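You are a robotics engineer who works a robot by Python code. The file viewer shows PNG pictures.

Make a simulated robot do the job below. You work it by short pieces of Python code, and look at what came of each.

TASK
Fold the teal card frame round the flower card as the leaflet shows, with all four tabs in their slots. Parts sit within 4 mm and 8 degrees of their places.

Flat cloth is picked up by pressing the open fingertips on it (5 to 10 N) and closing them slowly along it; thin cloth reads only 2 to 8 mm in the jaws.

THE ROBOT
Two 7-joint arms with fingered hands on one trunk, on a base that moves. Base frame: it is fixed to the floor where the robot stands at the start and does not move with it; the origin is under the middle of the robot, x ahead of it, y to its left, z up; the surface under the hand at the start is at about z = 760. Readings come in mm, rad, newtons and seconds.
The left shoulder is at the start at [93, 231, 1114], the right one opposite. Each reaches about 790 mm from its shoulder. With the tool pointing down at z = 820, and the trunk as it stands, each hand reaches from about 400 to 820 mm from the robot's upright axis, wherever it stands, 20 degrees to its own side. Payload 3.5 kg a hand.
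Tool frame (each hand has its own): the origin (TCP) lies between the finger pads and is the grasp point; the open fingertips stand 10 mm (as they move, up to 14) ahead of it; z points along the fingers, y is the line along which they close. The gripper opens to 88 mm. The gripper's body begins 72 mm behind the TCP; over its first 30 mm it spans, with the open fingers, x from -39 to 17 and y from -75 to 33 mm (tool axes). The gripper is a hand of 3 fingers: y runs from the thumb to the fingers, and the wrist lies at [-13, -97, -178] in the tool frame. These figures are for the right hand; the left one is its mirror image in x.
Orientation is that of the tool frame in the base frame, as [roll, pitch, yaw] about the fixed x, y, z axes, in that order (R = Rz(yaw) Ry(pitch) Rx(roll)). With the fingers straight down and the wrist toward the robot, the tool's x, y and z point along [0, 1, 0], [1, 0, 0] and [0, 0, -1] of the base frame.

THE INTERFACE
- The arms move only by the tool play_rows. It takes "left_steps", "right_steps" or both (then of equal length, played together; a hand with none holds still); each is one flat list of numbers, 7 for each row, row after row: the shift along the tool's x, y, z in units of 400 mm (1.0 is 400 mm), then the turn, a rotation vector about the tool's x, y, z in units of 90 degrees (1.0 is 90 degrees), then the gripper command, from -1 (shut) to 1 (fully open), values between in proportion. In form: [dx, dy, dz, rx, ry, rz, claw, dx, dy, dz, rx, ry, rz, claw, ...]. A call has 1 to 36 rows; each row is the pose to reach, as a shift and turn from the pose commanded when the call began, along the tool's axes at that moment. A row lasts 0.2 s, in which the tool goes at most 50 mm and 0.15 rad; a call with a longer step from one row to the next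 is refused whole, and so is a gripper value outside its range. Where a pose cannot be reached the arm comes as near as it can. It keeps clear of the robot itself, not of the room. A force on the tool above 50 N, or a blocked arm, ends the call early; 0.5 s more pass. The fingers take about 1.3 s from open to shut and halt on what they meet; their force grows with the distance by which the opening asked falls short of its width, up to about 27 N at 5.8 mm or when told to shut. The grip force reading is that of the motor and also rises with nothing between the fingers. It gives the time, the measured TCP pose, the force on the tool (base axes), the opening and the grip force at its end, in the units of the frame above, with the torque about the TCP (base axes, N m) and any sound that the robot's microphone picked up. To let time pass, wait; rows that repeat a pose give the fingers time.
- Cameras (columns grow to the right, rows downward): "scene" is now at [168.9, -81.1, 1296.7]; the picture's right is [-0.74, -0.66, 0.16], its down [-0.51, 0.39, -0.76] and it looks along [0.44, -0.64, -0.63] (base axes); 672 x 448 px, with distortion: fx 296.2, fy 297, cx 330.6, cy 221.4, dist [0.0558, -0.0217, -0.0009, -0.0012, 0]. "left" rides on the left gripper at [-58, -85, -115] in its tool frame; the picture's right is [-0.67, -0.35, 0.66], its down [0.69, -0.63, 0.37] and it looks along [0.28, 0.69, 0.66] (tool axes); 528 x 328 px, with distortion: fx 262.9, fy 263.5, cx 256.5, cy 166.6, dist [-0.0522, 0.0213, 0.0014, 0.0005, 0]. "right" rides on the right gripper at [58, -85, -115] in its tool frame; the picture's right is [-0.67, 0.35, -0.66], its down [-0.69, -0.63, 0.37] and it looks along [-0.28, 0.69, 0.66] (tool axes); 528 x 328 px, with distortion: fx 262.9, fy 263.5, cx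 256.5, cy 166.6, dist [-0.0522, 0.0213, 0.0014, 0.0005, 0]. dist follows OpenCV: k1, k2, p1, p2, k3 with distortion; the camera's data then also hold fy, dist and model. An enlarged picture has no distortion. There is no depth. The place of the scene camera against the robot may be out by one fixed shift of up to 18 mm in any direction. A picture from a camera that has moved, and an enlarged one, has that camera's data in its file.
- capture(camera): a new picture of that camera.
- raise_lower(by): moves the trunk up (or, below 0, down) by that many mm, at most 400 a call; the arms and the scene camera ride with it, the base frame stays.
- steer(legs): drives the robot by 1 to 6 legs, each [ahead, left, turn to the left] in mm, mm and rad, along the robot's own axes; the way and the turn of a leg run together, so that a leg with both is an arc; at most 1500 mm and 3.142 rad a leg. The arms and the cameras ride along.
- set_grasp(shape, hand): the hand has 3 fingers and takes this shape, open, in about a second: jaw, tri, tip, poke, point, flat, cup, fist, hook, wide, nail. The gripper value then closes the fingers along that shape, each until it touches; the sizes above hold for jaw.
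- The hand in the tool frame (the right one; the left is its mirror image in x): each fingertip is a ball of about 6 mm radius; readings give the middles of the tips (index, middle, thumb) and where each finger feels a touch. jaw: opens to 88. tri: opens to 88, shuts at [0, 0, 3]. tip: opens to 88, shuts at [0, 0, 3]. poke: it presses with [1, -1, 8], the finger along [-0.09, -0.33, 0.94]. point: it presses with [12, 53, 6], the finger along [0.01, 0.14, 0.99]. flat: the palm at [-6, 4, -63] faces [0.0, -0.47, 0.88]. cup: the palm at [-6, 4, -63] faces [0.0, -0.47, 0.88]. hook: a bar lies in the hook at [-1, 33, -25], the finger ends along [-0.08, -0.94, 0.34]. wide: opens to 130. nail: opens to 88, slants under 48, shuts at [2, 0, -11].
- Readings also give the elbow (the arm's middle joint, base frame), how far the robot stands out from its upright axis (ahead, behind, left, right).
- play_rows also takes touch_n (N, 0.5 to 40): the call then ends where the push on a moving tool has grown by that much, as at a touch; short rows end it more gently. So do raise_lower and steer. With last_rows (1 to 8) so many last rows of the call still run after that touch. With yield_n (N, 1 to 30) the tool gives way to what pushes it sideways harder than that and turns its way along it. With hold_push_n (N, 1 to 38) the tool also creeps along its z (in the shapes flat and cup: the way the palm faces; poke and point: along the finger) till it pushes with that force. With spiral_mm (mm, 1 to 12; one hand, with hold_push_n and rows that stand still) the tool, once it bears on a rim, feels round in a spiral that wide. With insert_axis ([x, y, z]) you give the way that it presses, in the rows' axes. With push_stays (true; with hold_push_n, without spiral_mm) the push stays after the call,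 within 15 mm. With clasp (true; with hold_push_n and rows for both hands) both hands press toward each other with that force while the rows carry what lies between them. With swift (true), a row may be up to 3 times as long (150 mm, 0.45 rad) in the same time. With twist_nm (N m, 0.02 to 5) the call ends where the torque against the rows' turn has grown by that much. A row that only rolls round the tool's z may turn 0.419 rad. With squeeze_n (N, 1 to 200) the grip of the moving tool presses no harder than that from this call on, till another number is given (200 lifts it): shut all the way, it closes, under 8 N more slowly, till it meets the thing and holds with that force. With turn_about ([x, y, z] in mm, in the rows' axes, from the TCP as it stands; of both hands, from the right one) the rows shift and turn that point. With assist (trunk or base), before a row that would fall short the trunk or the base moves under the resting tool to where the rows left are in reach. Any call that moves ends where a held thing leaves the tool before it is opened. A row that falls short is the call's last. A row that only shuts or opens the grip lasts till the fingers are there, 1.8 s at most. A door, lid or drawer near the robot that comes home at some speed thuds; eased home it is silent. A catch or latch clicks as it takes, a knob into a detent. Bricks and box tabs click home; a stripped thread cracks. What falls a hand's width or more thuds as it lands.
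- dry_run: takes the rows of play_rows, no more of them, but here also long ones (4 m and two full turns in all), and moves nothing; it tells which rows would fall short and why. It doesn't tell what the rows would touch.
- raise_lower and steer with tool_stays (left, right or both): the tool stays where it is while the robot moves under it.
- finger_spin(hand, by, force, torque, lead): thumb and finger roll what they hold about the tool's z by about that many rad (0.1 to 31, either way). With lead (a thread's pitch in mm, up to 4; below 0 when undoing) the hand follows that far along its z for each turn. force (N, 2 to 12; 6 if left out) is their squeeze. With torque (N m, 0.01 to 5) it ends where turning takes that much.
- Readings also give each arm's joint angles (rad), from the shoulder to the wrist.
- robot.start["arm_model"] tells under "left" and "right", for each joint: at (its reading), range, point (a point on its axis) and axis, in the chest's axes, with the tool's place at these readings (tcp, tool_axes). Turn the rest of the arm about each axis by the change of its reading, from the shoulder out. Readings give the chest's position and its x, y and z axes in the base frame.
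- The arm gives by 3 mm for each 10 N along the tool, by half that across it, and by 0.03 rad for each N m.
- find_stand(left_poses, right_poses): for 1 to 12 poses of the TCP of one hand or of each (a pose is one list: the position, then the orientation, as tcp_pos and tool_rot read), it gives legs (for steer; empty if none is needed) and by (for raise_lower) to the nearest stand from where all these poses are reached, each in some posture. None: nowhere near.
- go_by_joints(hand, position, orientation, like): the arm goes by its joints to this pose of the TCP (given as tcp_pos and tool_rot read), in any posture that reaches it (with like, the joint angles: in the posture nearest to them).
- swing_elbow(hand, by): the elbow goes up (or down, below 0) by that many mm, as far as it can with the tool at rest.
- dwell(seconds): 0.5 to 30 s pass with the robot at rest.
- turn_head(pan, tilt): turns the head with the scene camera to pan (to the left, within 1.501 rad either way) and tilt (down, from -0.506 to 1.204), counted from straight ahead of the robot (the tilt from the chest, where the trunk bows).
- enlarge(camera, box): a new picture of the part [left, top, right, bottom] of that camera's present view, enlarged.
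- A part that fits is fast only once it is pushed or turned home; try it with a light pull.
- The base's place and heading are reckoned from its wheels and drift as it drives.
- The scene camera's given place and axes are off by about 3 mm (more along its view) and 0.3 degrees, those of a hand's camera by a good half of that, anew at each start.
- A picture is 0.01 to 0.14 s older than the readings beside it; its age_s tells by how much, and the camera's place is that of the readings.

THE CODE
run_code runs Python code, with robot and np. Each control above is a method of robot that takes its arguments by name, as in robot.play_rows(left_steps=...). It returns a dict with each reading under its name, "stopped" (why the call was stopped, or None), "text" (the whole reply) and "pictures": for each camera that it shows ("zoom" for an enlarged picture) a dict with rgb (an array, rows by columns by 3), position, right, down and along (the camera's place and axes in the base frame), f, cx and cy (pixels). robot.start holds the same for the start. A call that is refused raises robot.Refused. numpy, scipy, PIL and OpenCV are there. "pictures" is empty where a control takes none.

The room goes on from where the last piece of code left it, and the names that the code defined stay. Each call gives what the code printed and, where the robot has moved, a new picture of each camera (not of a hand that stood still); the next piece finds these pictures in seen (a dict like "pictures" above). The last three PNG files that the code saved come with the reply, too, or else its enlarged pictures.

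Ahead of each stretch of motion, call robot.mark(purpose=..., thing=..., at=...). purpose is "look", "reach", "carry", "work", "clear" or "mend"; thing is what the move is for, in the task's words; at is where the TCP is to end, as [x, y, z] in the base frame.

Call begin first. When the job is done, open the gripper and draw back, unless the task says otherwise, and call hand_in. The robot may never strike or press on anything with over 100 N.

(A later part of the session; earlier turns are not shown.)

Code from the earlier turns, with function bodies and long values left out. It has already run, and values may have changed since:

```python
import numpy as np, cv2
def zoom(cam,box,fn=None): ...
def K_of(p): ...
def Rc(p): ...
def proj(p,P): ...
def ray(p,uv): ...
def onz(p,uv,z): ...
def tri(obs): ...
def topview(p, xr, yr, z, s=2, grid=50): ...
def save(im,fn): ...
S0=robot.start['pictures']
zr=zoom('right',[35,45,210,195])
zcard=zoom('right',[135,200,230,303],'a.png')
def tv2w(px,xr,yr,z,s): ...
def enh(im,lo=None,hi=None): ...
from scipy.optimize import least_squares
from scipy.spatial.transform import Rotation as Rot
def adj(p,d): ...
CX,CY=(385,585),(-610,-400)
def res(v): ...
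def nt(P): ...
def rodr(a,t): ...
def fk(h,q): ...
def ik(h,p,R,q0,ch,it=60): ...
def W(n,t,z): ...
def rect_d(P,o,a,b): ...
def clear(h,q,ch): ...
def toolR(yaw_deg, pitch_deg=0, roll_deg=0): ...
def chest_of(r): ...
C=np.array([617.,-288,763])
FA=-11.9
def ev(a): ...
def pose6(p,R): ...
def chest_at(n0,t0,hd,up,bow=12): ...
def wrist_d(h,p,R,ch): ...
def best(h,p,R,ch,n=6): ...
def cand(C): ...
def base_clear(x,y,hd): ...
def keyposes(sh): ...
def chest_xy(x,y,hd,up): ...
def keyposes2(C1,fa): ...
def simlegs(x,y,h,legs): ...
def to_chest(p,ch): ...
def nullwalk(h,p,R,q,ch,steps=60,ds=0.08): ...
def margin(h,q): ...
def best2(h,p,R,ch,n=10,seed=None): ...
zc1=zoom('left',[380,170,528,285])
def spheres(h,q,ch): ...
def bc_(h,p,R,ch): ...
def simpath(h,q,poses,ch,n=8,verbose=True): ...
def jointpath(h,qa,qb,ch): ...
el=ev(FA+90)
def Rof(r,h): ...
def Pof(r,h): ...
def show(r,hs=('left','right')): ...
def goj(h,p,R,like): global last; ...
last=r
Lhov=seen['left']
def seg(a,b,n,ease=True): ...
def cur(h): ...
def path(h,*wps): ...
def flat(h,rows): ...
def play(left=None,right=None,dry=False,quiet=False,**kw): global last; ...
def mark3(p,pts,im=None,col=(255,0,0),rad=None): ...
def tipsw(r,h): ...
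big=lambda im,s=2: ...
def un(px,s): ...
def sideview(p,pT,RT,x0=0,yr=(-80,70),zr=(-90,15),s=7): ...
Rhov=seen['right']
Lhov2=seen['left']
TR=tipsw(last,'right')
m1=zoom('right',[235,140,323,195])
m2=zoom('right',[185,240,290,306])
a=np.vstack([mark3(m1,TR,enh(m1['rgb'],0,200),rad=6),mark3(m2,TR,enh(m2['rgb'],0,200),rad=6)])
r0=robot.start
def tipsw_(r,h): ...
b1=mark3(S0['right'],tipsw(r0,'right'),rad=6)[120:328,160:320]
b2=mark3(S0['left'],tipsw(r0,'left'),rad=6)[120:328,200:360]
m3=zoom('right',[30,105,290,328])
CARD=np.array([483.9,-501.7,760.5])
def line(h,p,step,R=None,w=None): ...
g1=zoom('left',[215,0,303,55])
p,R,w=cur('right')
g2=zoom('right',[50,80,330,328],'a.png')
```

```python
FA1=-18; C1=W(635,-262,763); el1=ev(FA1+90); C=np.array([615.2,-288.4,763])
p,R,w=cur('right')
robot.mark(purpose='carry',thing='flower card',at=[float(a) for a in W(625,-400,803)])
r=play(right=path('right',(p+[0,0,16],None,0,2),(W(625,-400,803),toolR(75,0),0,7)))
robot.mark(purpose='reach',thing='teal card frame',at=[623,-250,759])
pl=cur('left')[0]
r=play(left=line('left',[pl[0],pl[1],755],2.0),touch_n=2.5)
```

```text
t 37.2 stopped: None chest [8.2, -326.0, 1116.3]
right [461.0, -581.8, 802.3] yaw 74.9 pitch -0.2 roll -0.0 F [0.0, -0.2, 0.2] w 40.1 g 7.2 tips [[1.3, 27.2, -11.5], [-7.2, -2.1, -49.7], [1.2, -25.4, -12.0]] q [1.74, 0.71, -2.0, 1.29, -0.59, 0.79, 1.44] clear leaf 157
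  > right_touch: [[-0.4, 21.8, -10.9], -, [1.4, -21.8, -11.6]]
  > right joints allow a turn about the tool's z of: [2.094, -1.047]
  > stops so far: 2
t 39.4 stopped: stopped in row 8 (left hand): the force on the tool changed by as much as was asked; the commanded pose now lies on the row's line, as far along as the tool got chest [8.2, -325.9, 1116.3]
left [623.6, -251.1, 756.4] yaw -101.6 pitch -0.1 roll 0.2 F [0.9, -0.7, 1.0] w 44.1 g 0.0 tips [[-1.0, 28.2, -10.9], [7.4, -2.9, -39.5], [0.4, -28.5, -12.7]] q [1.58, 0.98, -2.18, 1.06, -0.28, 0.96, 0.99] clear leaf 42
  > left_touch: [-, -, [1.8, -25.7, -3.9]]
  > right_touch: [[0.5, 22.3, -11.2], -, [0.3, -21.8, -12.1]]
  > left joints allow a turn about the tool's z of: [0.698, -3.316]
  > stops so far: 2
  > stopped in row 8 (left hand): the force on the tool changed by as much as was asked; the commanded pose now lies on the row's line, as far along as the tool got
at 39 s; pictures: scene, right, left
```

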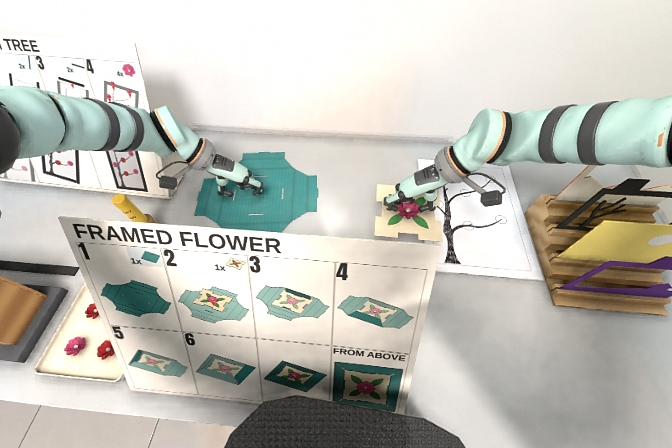

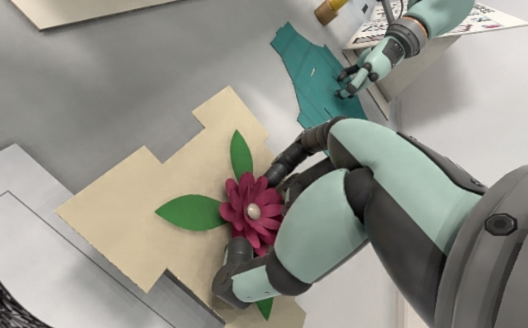

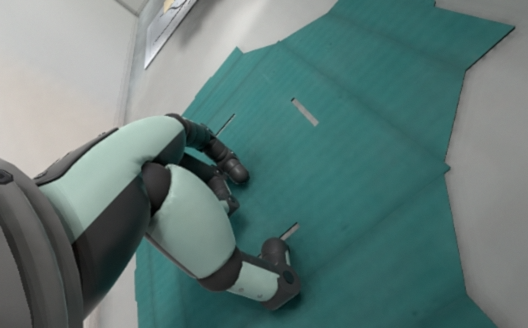

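```python
p,R,w=cur('left'); pS=p.copy()
tgt=C1+38*el1; tgt[2]=p[2]
robot.mark(purpose='carry',thing='teal card frame',at=[float(a) for a in tgt])
d=(tgt-p)/np.linalg.norm(tgt-p)
Rp=toolR(FA-90,1.5)
r=play(left=path('left',(p,Rp,44,3),(p+35*d,toolR(FA-90-1,1.5),44,4)),hold_push_n=4)
lv=robot.capture(camera='left')['pictures']['left']
save(topview(lv,(420,780),(-500,-140),761,s=2.5,grid=50),'a.png')
```

```text
t 41.3 stopped: None chest [9.4, -324.9, 1117.0]
left [606.7, -281.6, 758.6] yaw -102.8 pitch 1.2 roll 0.1 F [0.3, 1.9, 6.0] w 42.7 g 0.0 tips [[0.0, 26.9, -10.6], [7.4, -2.9, -39.5], [-1.6, -29.1, -12.0]] q [1.63, 0.95, -2.2, 1.15, -0.29, 0.86, 1.09] clear leaf 48
  > left_touch: [[-2.5, 24.5, -3.8], -, -]
  > right_touch: [[0.2, 21.6, -11.4], -, [0.6, -22.1, -12.1]]
  > left joints allow a turn about the tool's z of: [0.873, -3.316]
  > stops so far: 2
at 41 s; pictures: scene, left, a.png
```

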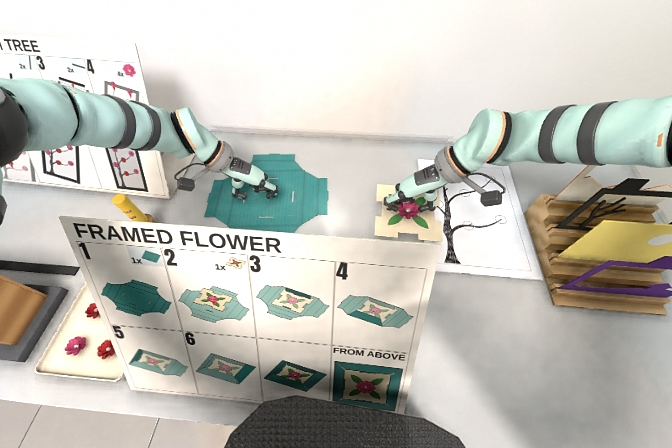

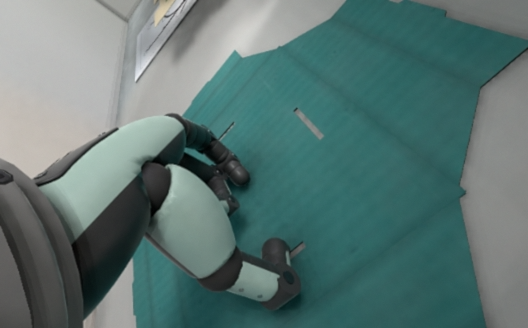

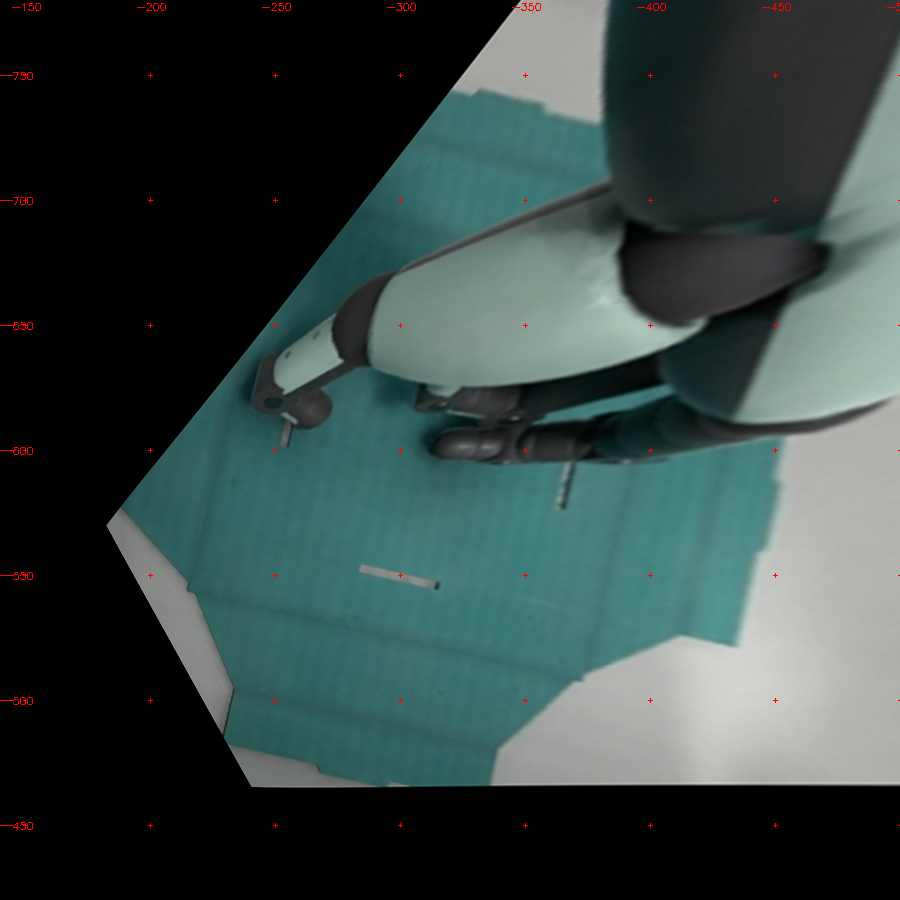

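```python
p,R,w=cur('left')
Cn=np.array([602,-311.5,763]); rel=p-Cn; rel[2]=0
tgt=C1+Rot.from_euler('z',-5,degrees=True).apply(rel); tgt[2]=p[2]
r=play(left=path('left',(tgt,toolR(-107.8,0.6),44,14)),hold_push_n=4)
lv=robot.capture(camera='left')['pictures']['left']; rv=robot.capture(camera='right')['pictures']['right']
XR1,YR1=(350,690),(-620,-280)
save(topview(lv,XR1,YR1,762,s=2.5,grid=50),'a.png'); save(topview(rv,XR1,YR1,762,s=2.5,grid=50),'b.png')
```

```text
t 44.5 stopped: None chest [9.8, -326.9, 1117.3]
left [521.0, -424.6, 758.3] yaw -107.9 pitch 0.7 roll -0.2 F [1.2, 0.5, 4.7] w 44.0 g 0.1 tips [[-0.5, 27.8, -11.6], [7.4, -2.9, -39.5], [-1.6, -29.1, -12.0]] q [1.75, 0.71, -2.19, 1.34, -0.23, 0.56, 1.37] clear leaf 55
  > left_touch: [[-2.8, 26.2, -3.5], -, -]
  > right_touch: [[0.5, 22.5, -11.3], -, [0.5, -21.7, -12.3]]
  > left joints allow a turn about the tool's z of: [1.222, -2.967]
  > stops so far: 2
at 45 s; pictures: scene, left, a.png, b.png
```

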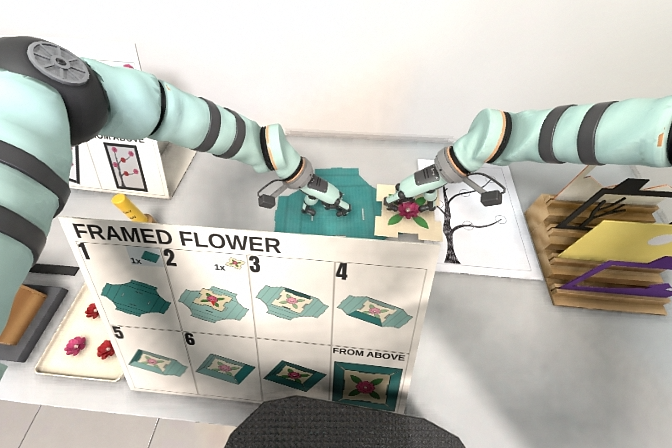

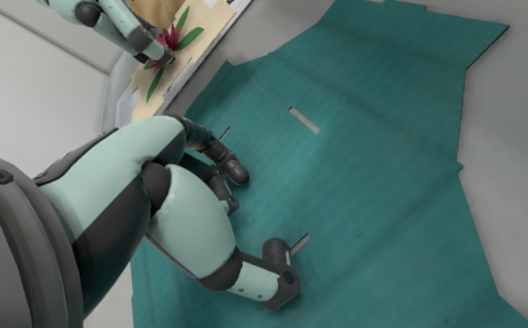

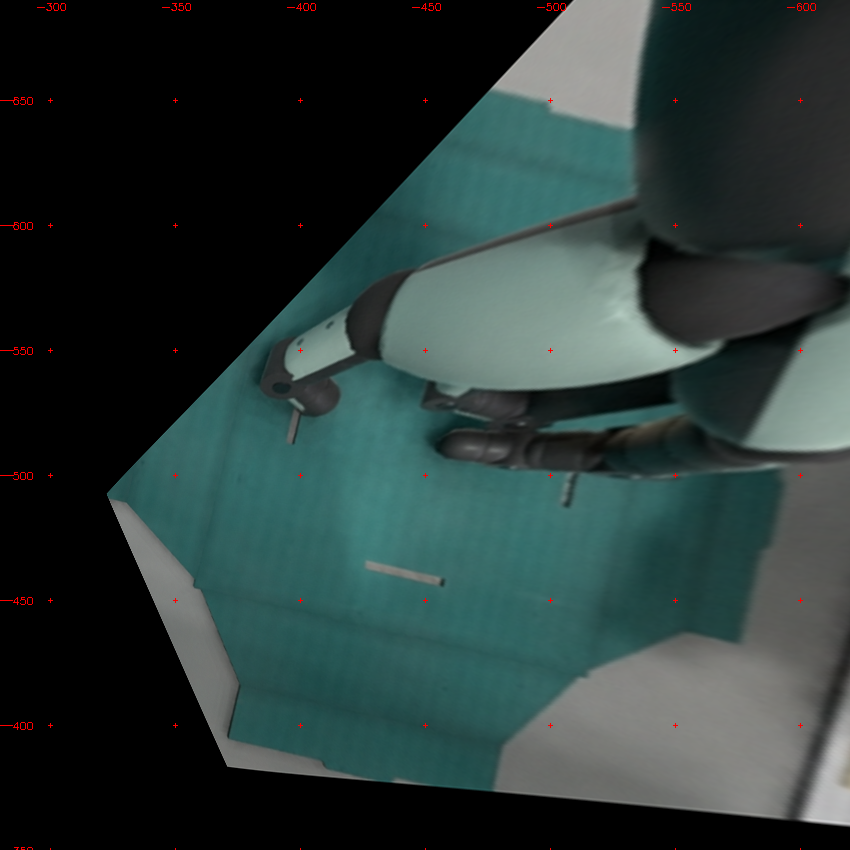

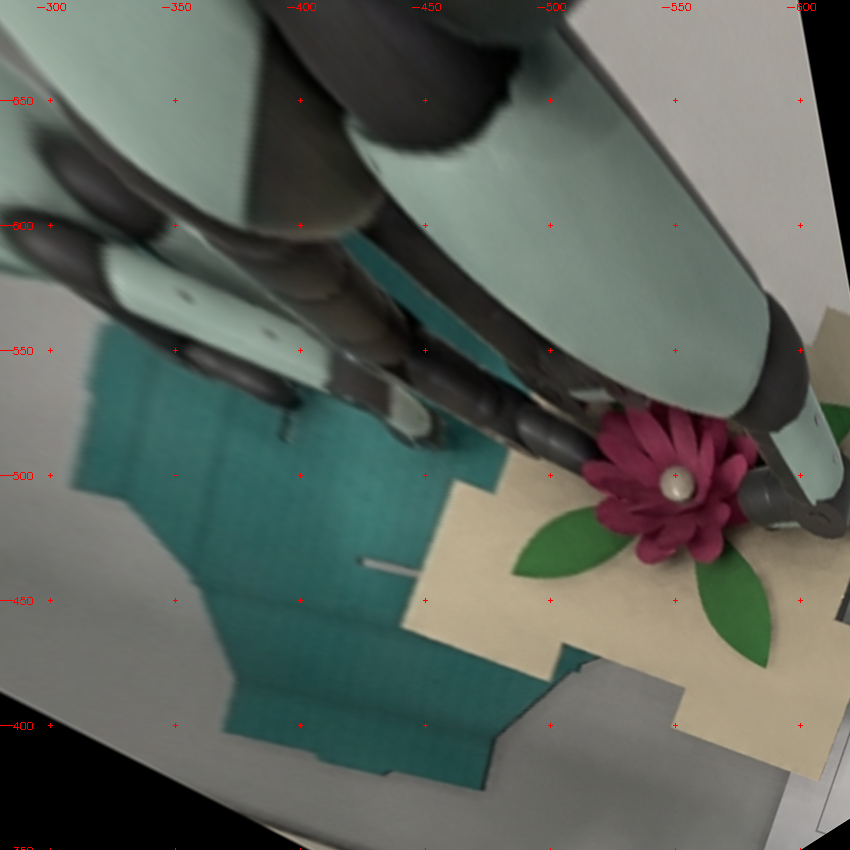

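```python
FA1=-13.0; C1=np.array([515.5,-453.5,762]); el1=ev(FA1+90); ef1=ev(FA1)
p,R,w=cur('left'); pr,Rr_,_=cur('right')
robot.mark(purpose='carry',thing='flower card',at=[515.5,-453.5,772])
Lrows=path('left',(p+[0,0,14],None,44,2),(C1+128*el1+[0,0,32],toolR(FA1-90,8),88,8))
Rrows=[cur('right')]*5+path('right',(C1+[0,0,10],toolR(FA1+90+4,0),0,8))
r=play(left=Lrows,right=Rrows)
h1=zoom('right',[30,70,330,328],'a.png'); 
lv=robot.capture(camera='left')['pictures']['left']
save(topview(lv,XR1,YR1,762,s=2.5,grid=50),'b.png'); save(topview(h1,XR1,YR1,762,s=2.5,grid=50),'c.png')
```

```text
t 47.9 stopped: None chest [9.6, -324.8, 1117.1]
left [544.3, -328.2, 793.8] yaw -103.2 pitch 8.0 roll 0.0 F [-0.8, 0.2, 0.0] w 83.0 g 0.1 tips [[-0.3, 49.4, 1.7], [7.4, -2.9, -39.5], [-0.7, -49.9, 1.4]] q [1.92, 0.9, -2.39, 1.53, -0.29, 0.54, 1.44] clear leaf 86
right [515.5, -454.6, 771.3] yaw 80.9 pitch -0.3 roll -0.0 F [0.6, -0.4, 0.2] w 39.7 g 6.8 tips [[0.9, 25.2, -10.1], [-7.2, -2.1, -49.7], [0.3, -27.0, -10.9]] q [1.69, 0.25, -1.95, 0.82, -0.61, 0.94, 1.42] clear leaf 60
  > right_touch: [[-0.3, 22.0, -12.1], -, [0.4, -22.2, -11.6]]
  > left joints allow a turn about the tool's z of: [6.283, -2.793]
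  > right joints allow a turn about the tool's z of: [1.047, -0.175]
  > stops so far: 2
at 48 s; pictures: scene, right, left, a.png, b.png, c.png
```

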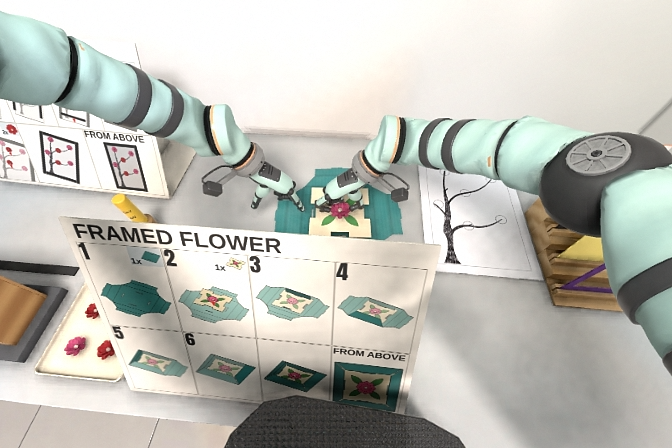

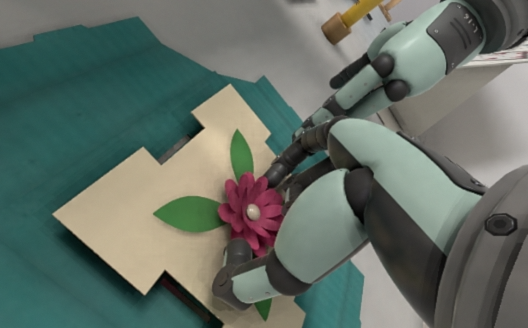

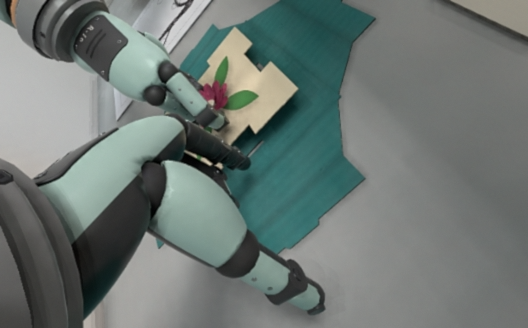

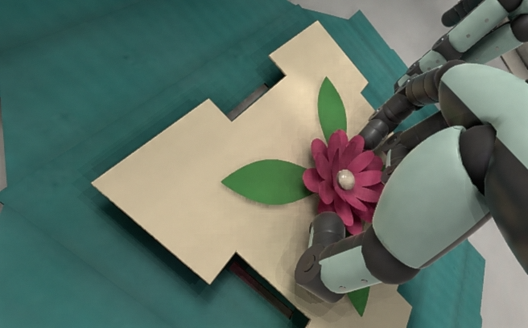

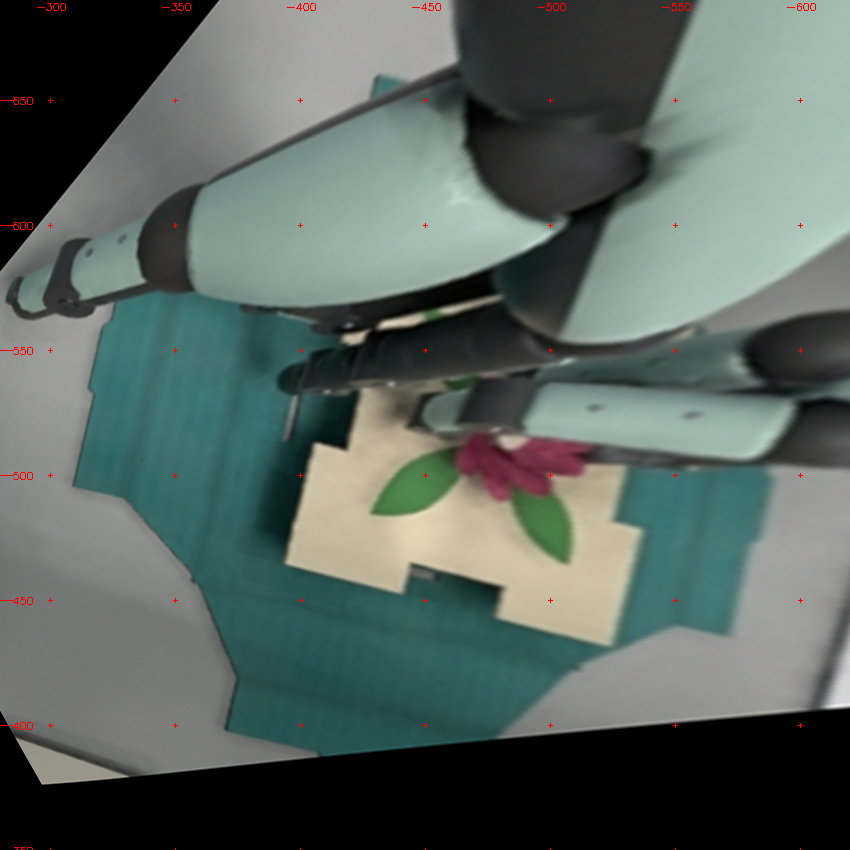

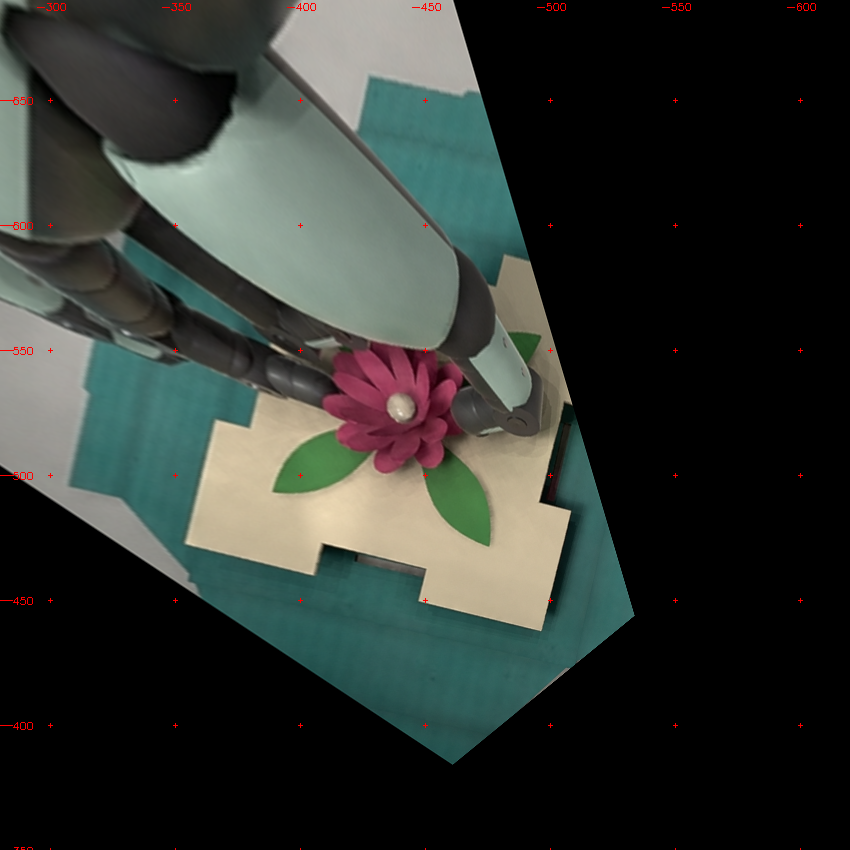

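```python
from scipy.ndimage import map_coordinates, gaussian_filter
def rot4(edges):
    out=[]
    for k in range(4):
        c,s=np.cos(k*np.pi/2),np.sin(k*np.pi/2); M=np.array([[c,-s],[s,c]])
        out+=[(M@np.array(a,float),M@np.array(b,float),k) for a,b in edges]
    return out
def frame_edges(d,flaps=(0,1,2,3),slots=(0,1,2,3)):
    B,a1,H,a2,E,T,tw,S,sl,sw=d
    fe=[((B,-a1),(H,-a2)),((H,-a2),(E,-a2)),((E,-a2),(E,-16)),((T,-tw),(T,tw)),((E,16),(E,a2)),((E,a2),(H,a2)),((H,a2),(B,a1))]
    se=[((S-sw,-sl),(S-sw,sl)),((S-sw,sl),(S+sw,sl)),((S+sw,sl),(S+sw,-sl)),((S+sw,-sl),(S-sw,-sl))]
    return [e for e in rot4(fe) if e[2] in flaps]+[e for e in rot4(se) if e[2] in slots]
def card_edges(d):
    A,N,nw=d
    return rot4([((A,-A),(A,-nw)),((A,-nw),(N,-nw)),((N,-nw),(N,nw)),((N,nw),(A,nw)),((A,nw),(A,A))])
def samples(edges,ns):
    P=[];Nn=[]
    for (a,b,k),n in zip(edges,ns):
        t=(b-a)/np.linalg.norm(b-a)
        for s in (np.arange(n)+1)/(n+1): P.append([*(a+(b-a)*s),0]); Nn.append([t[1],-t[0],0])
    return np.array(P),np.array(Nn)
def poseRt(v): return Rot.from_euler('xyz',[v[4],v[5],v[3]],degrees=True).as_matrix(),np.array(v[:3])
def chan(p,kind):
    im=p['rgb'].astype(float)
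    c={'teal':np.clip(im[...,1]-im[...,0],0,None),'card':im[...,0]-0.5*im[...,2],'cardtab':im[...,0]-im[...,2]}[kind]
    return gaussian_filter(c,0.7)
def fit(pics,efun,v0,d0,kind,free=(0,1,3),freed=(),rngs=(4,2,1.2),thr=4,verbose=True):
    v=np.array(v0,float); d=np.array(d0,float); ns=[max(1,int(np.linalg.norm(b-a)/2.5)) for a,b,k in efun(d)]
    cs=[chan(p,kind) for p in pics]
    for rg in rngs:
        P,Nn=samples(efun(d),ns); R,t=poseRt(v); ob=[]
        for p,c in zip(pics,cs):
            off=np.linspace(-rg,rg,41); Wp=(P[:,None]+off[None,:,None]*Nn[:,None])@R.T+t; uv=proj(p,Wp)
            ok=(uv[...,0]>2).all(1)&(uv[...,0]<c.shape[1]-3).all(1)&(uv[...,1]>2).all(1)&(uv[...,1]<c.shape[0]-3).all(1)
            val=map_coordinates(c,[uv[...,1],uv[...,0]],order=3,mode='nearest'); g=-np.gradient(val,off,axis=1); j=g.argmax(1); i=np.arange(len(P))
            ok&=(g[i,j]>thr)&(j>1)&(j<39)&(val[:,:5].mean(1)-val[:,-5:].mean(1)>thr*2.5)
            idx=np.where(ok)[0]; ob.append((p,idx,np.array([ray(p,uv[a,j[a]]) for a in idx]).reshape(-1,3)))
        def res(x):
            vv=v.copy(); dd=d.copy(); vv[list(free)]=x[:len(free)]; dd[list(freed)]=x[len(free):]
            P,Nn=samples(efun(dd),ns); R,t=poseRt(vv); out=[]
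            for p,idx,ry in ob:
                o=R.T@(np.asarray(p['position'])-t); rl=ry@R; X=o+rl*(-o[2]/rl[:,2])[:,None]
                out.append(((X-P[idx])*Nn[idx]).sum(1))
            return np.concatenate(out)
        s=least_squares(res,np.r_[v[list(free)],d[list(freed)]],loss='cauchy',f_scale=0.25)
        v[list(free)]=s.x[:len(free)]; d[list(freed)]=s.x[len(free):]
    if verbose: print('pose',v.round(2),'dims',d[list(freed)].round(2),'n',len(s.fun),'mad %.2f'%np.median(np.abs(s.fun)))
    return v,d
def draw(p,edges,v,im=None,col=(255,0,0),s=2):
    im=big(p['rgb'],s).copy() if im is None else im; R,t=poseRt(v)
    for a,b,k in edges:
        uv=(proj(p,np.array([[*(a+(b-a)*x),0] for x in np.linspace(0,1,6)])@R.T+t)+.5)*s-.5
        if np.abs(uv).max()<4000: cv2.polylines(im,[np.round(uv*8).astype(np.int32)],False,col,1,cv2.LINE_AA,3)
    return im
FD=[80,78,114,53.2,135.7,138.7,13,55.8,16,1.7]
vf,FD=fit([zr],frame_edges,[617,-287,762,-11.9,0,0],FD,'teal',freed=(1,2,3,4,5,7,8,9))
vc,CD=fit([zc1],card_edges,[485.3,-502.1,760.5,-37,0,0],[63.7,52.5,19],'cardtab',freed=(0,1,2))
vc,CD2=fit([zcard],card_edges,[485.3,-502.1,760.5,-37,0,0],[63.7,52.5,19],'cardtab',freed=(0,1,2))
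for nm,p,v0 in (('Lhov',Lhov,[615,-288,762,-11.9,0,0]),('Lhov2',Lhov2,[615,-288,762,-11.9,0,0]),('Rhov',Rhov,[615,-288,762,-11.9,0,0])):
    print(nm); fit([p],frame_edges,v0,FD,'teal',free=(0,1,2,3,4,5))
```

```text
pose [ 616.32 -286.05  762.    -11.94    0.      0.  ] dims [ 76.89 113.54  53.15 135.15 138.04  55.85  16.07   1.83] n 448 mad 0.08
pose [ 485.65 -501.88  760.5   -36.77    0.      0.  ] dims [64.23 52.19 18.99] n 228 mad 0.02
pose [ 483.82 -502.03  760.5   -36.9     0.      0.  ] dims [64.04 52.05 18.89] n 210 mad 0.05
Lhov
pose [ 6.1581e+02 -2.8775e+02  7.6188e+02 -1.1790e+01  2.0000e-02 -1.0000e-02] dims [] n 277 mad 0.08
Lhov2
pose [ 6.1629e+02 -2.8845e+02  7.6361e+02 -1.1830e+01 -4.0000e-02 -4.0000e-02] dims [] n 269 mad 0.08
Rhov
pose [ 6.1632e+02 -2.8553e+02  7.6005e+02 -1.1780e+01 -2.0000e-02  6.0000e-02] dims [] n 144 mad 0.13
at 48 s; pictures: none, as the robot has not moved
```

```python
np.set_printoptions(suppress=True,linewidth=160)
CD=np.array([64.05,52.05,18.95]); FD=np.array(FD)
rv=seen['right']; lv=seen['left']; h2=zoom('left',[150,0,385,260])
print('right'); vfr,_=fit([rv,h1],lambda d:frame_edges(d,slots=()),[*C1,FA1,0,0],FD,'teal',free=(0,1,2,3))
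vcr,_=fit([h1],card_edges,[515.5,-454.5,774,FA1,0,0],CD,'card',free=(0,1,2,3,4,5),rngs=(6,4,2,1.2))
print('left'); vfl,_=fit([lv,h2],lambda d:frame_edges(d,slots=()),[*C1,FA1,0,0],FD,'teal',free=(0,1,2,3))
vcl,_=fit([h2],card_edges,vcr,CD,'card',free=(0,1,2,3,4,5),rngs=(4,2,1.2))
im=draw(rv,frame_edges(FD),vfr); save(draw(rv,card_edges(CD),vcr,im,(0,0,255)),'a.png')
im=draw(lv,frame_edges(FD),vfl); save(draw(lv,card_edges(CD),vcl,im,(0,0,255)),'b.png')
```

```text
right
pose [ 517.92 -448.97  760.85  -12.86    0.      0.  ] dims [] n 195 mad 0.10
pose [ 515.92 -452.7   775.47  -13.94    1.71   -0.13] dims [] n 134 mad 0.03
left
pose [ 517.04 -453.16  761.11  -12.94    0.      0.  ] dims [] n 313 mad 0.10
pose [ 514.68 -456.93  776.01  -14.23    1.56   -0.26] dims [] n 128 mad 0.05
at 48 s; pictures: a.png, b.png
```

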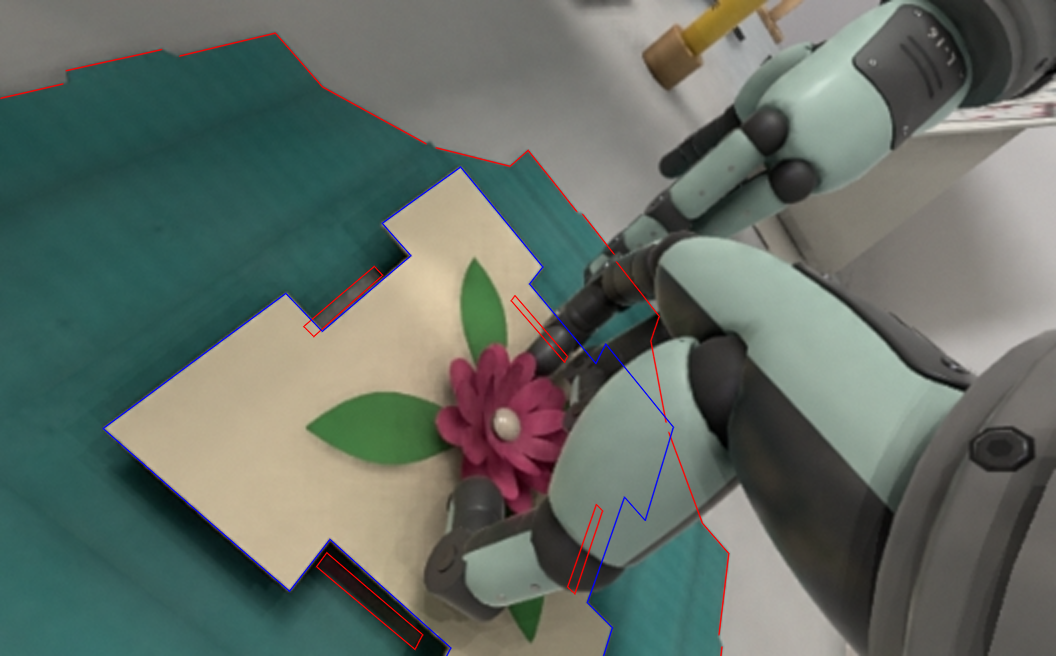

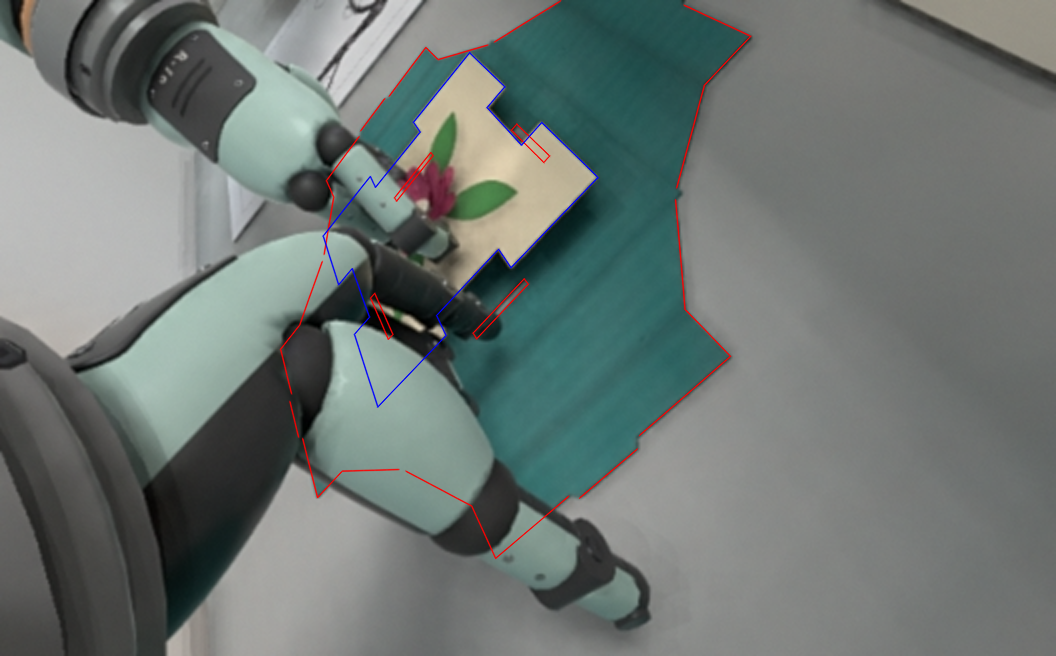

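```python
p,R,w=cur('right')
Rn=Rot.from_euler('z',1.2,degrees=True).as_matrix()@R@Rot.from_rotvec([np.radians(1.6),0,0]).as_matrix()
pn=p+[2.2,3.75,-13.4]
robot.mark(purpose='carry',thing='flower card',at=[float(a) for a in pn])
r=play(right=path('right',(pn+[0,0,5],Rn,0,3),(pn,Rn,0,3)))
def both(cam,box,vf0,vc0):
    full=robot.capture(camera=cam)['pictures'][cam]; z=zoom(cam,box)
    vf,_=fit([full,z],lambda d:frame_edges(d,slots=()),vf0,FD,'teal',free=(0,1,2,3))
    vc,_=fit([z],card_edges,vc0,CD,'card',free=(0,1,2,3,4,5),rngs=(4,2,1.2))
    return vf,vc,full,z
vfr,vcr,rv,h1=both('right',[30,70,330,328],vfr,[*vfr[:2],762,vfr[3],0,0])
vfl,vcl,lv,h2=both('left',[150,0,385,260],vfl,[*vfl[:2],762,vfl[3],0,0])
save(big(h1['rgb']),'a.png')
```

```text
t 49.3 stopped: None chest [9.7, -324.6, 1117.1]
right [517.6, -451.3, 758.5] yaw 82.1 pitch 1.2 roll -0.1 F [0.5, 0.1, 1.2] w 39.6 g 7.3 tips [[1.4, 26.7, -10.7], [-7.2, -2.1, -49.7], [0.9, -25.4, -11.5]] q [1.66, 0.18, -1.96, 0.72, -0.63, 0.99, 1.38] clear leaf 43
  > right_touch: [[0.5, 21.7, -9.9], -, [1.5, -21.8, -10.9]]
  > right joints allow a turn about the tool's z of: [1.047, -0.175]
  > stops so far: 2
pose [ 517.91 -450.31  761.8   -13.07    0.      0.  ] dims [] n 168 mad 0.12
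pose [ 518.24 -449.27  762.83  -14.36   -0.01    0.07] dims [] n 131 mad 0.03
pose [ 517.05 -453.26  761.25  -12.93    0.      0.  ] dims [] n 309 mad 0.10
pose [ 516.59 -452.93  762.12  -14.48   -0.14   -0.  ] dims [] n 130 mad 0.04
at 49 s; pictures: scene, right, a.png
```

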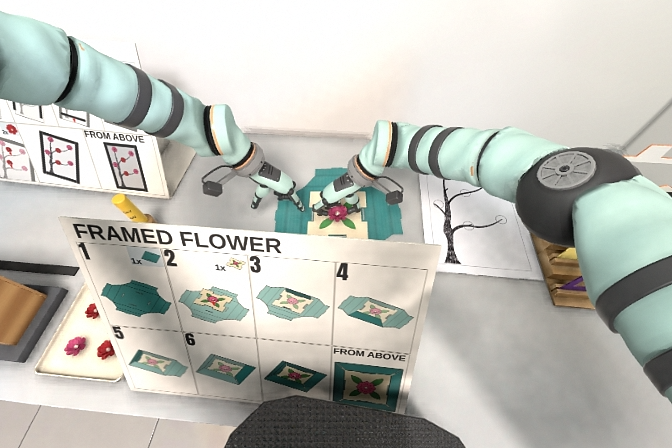

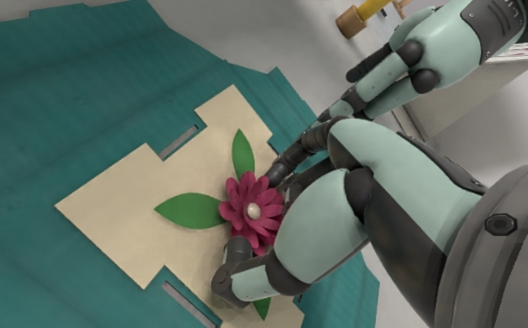

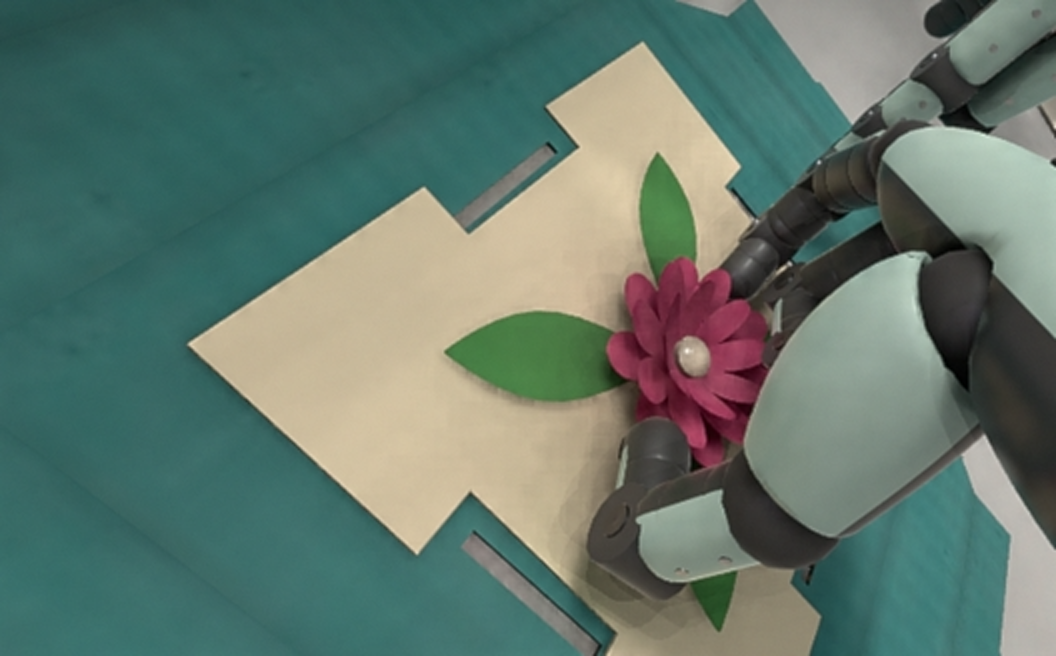

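```python
CR=np.array([517.6,-451.6,761.6]); CL=np.array([517.0,-451.5,761.5]); FA1=-13.0; el1=ev(FA1+90); ef1=ev(FA1)
p,R,w=cur('right')
def RP(u,z,lat=0): return CR-u*el1+lat*ef1+np.array([0,0,z-CR[2]])
robot.mark(purpose='clear',thing='flower card',at=[float(a) for a in p+[0,0,18]])
r=play(right=[(p,R,47.5)]*2+seg((p,R,47.5),(p+[0,0,18],R,47.5),3),squeeze_n=200,quiet=True)
robot.mark(purpose='reach',thing='right flap of the teal frame',at=[float(a) for a in RP(128,760)])
Rrows=path('right',(RP(40,780),toolR(FA1+90,-1),42,3),(RP(128,766),toolR(FA1+90,-6),30,6))
RH=toolR(FA1-90,8); ball=CL+38*el1+[0,0,1+6]; pH=ball-RH@np.array([-0.3,49.4,1.7]); print(pH)
Lrows=[cur('left')]*2+path('left',(pH+[0,0,6],RH,88,7))
r=play(left=Lrows,right=Rrows)
robot.mark(purpose='work',thing='hold the flower card and frame down',at=[float(a) for a in pH])
r=play(left=line('left',pH+[0,0,-5],2.0),touch_n=2.5)
r=play(left=[cur('left')]*5,hold_push_n=7,push_stays=True)
```

```text
[ 536.79166415 -367.10650765  777.0586069 ]
t 54.2 stopped: None chest [8.0, -327.1, 1115.6]
left [538.3, -365.4, 780.8] yaw -103.2 pitch 8.0 roll 0.0 F [-0.5, -0.6, 0.7] w 83.0 g 0.0 tips [[-0.3, 49.4, 1.7], [7.4, -2.9, -39.5], [-0.7, -49.9, 1.4]] q [1.9, 0.8, -2.36, 1.48, -0.26, 0.5, 1.49] clear leaf 84
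right [488.6, -575.8, 765.4] yaw 77.0 pitch -5.8 roll -0.2 F [0.3, 0.7, -0.8] w 29.1 g 0.0 tips [[0.5, 21.4, -10.1], [-6.8, -3.1, -40.2], [1.2, -21.0, -11.1]] q [1.57, 0.58, -1.87, 0.98, -0.59, 0.97, 1.21] clear leaf 149
  > left joints allow a turn about the tool's z of: [6.283, -2.793]
  > right joints allow a turn about the tool's z of: [3.316, -0.349]
  > stops so far: 2
t 55.8 stopped: stopped in row 5 (left hand): the force on the tool changed by as much as was asked; the commanded pose now lies on the row's line, as far along as the tool got chest [7.8, -327.4, 1115.6]
left [538.0, -366.8, 776.5] yaw -103.1 pitch 7.8 roll 0.1 F [1.4, -0.5, 1.5] w 81.2 g 0.1 tips [[-0.3, 47.0, 2.9], [7.4, -2.9, -39.5], [-0.7, -49.9, 1.4]] q [1.89, 0.79, -2.36, 1.47, -0.25, 0.5, 1.49] clear leaf 82
  > left_touch: [[0.0, 48.9, 6.8], -, -]
  > left joints allow a turn about the tool's z of: [6.283, -2.793]
  > stops so far: 2
  > stopped in row 5 (left hand): the force on the tool changed by as much as was asked; the commanded pose now lies on the row's line, as far along as the tool got
t 57.1 stopped: None chest [8.9, -325.0, 1117.5]
left [539.2, -364.9, 774.4] yaw -103.1 pitch 7.6 roll 0.1 F [-0.2, 2.2, 6.4] w 83.3 g 0.0 tips [[0.2, 51.0, 0.3], [7.4, -2.9, -39.5], [0.0, -51.0, 1.4]] q [1.88, 0.8, -2.35, 1.46, -0.25, 0.5, 1.48] clear leaf 82
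  > left_mean force: [0.23, 1.61, 4.78]
  > left_still pressing with: 7
  > left_touch: [[-1.4, 54.1, 5.1], -, -]
  > right_mean force: [-0.07, -0.07, 0.06]
  > left joints allow a turn about the tool's z of: [6.283, -2.793]
  > stops so far: 2
at 57 s; pictures: scene, right, left
```

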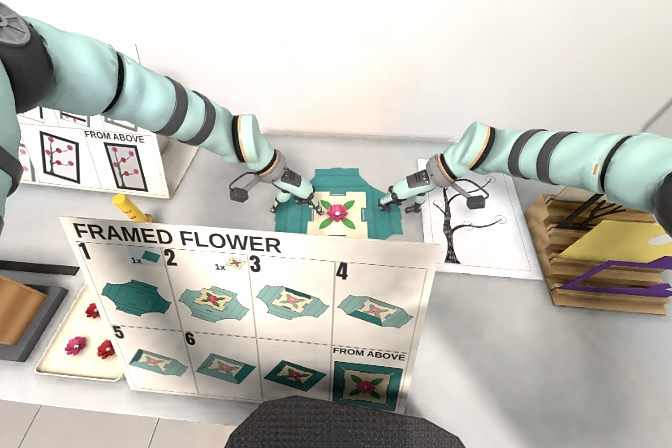

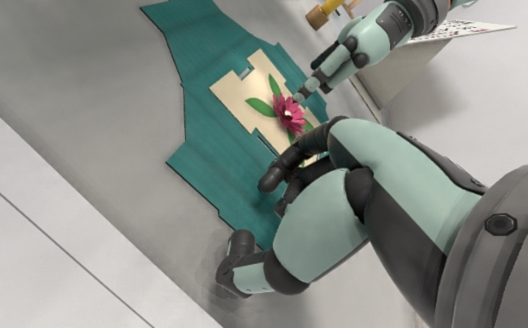

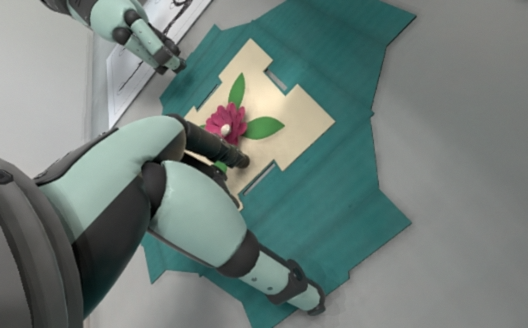

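```python
vfr,vcr,rv,h1=both('right',[130,0,340,260],vfr,vcr)
vfl,vcl,lv,h2=both('left',[150,0,420,300],vfl,vcl)
robot.mark(purpose='reach',thing='right flap of the teal frame',at=[float(a) for a in RP(128,757)])
r=play(right=line('right',RP(128,752),1.5),touch_n=2)
def contacts(r,h):
    t=r.get(h+'_touch'); out=[]
    if t is None: return out
    return t
print(repr(r.get('right_touch')))
k1=zoom('right',[190,160,320,300]); k2=zoom('scene',[365,180,440,230]); k3=zoom('left',[130,30,218,85])
save(big(k1['rgb']),'a.png'); save(big(k2['rgb']),'b.png'); save(big(k3['rgb']),'c.png')
```

```text
pose [ 517.77 -449.41  761.29  -12.85    0.      0.  ] dims [] n 256 mad 0.14
pose [ 517.63 -447.67  762.12  -14.44    0.08    0.13] dims [] n 148 mad 0.05
pose [ 516.51 -453.33  762.66  -13.05    0.      0.  ] dims [] n 414 mad 0.12
pose [ 516.12 -452.88  763.23  -14.75   -0.28   -0.03] dims [] n 150 mad 0.05
t 59.3 stopped: stopped in row 8 (right hand): the force on the tool changed by as much as was asked; the commanded pose now lies on the row's line, as far along as the tool got chest [6.8, -326.0, 1116.3]
right [488.2, -577.7, 757.6] yaw 76.9 pitch -5.8 roll -0.3 F [0.0, -0.1, 0.2] w 30.2 g 0.0 tips [[0.5, 21.4, -10.1], [-6.8, -3.1, -40.2], [2.5, -22.1, -11.6]] q [1.55, 0.56, -1.86, 0.95, -0.59, 0.98, 1.19] clear leaf 146
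  > left_still pressing with: 7
  > left_touch: [[-3.1, 49.6, 6.9], -, -]
  > right joints allow a turn about the tool's z of: [3.316, -0.349]
  > stops so far: 2
  > stopped in row 8 (right hand): the force on the tool changed by as much as was asked; the commanded pose now lies on the row's line, as far along as the tool got
None
at 60 s; pictures: scene, right, a.png, b.png, c.png
```

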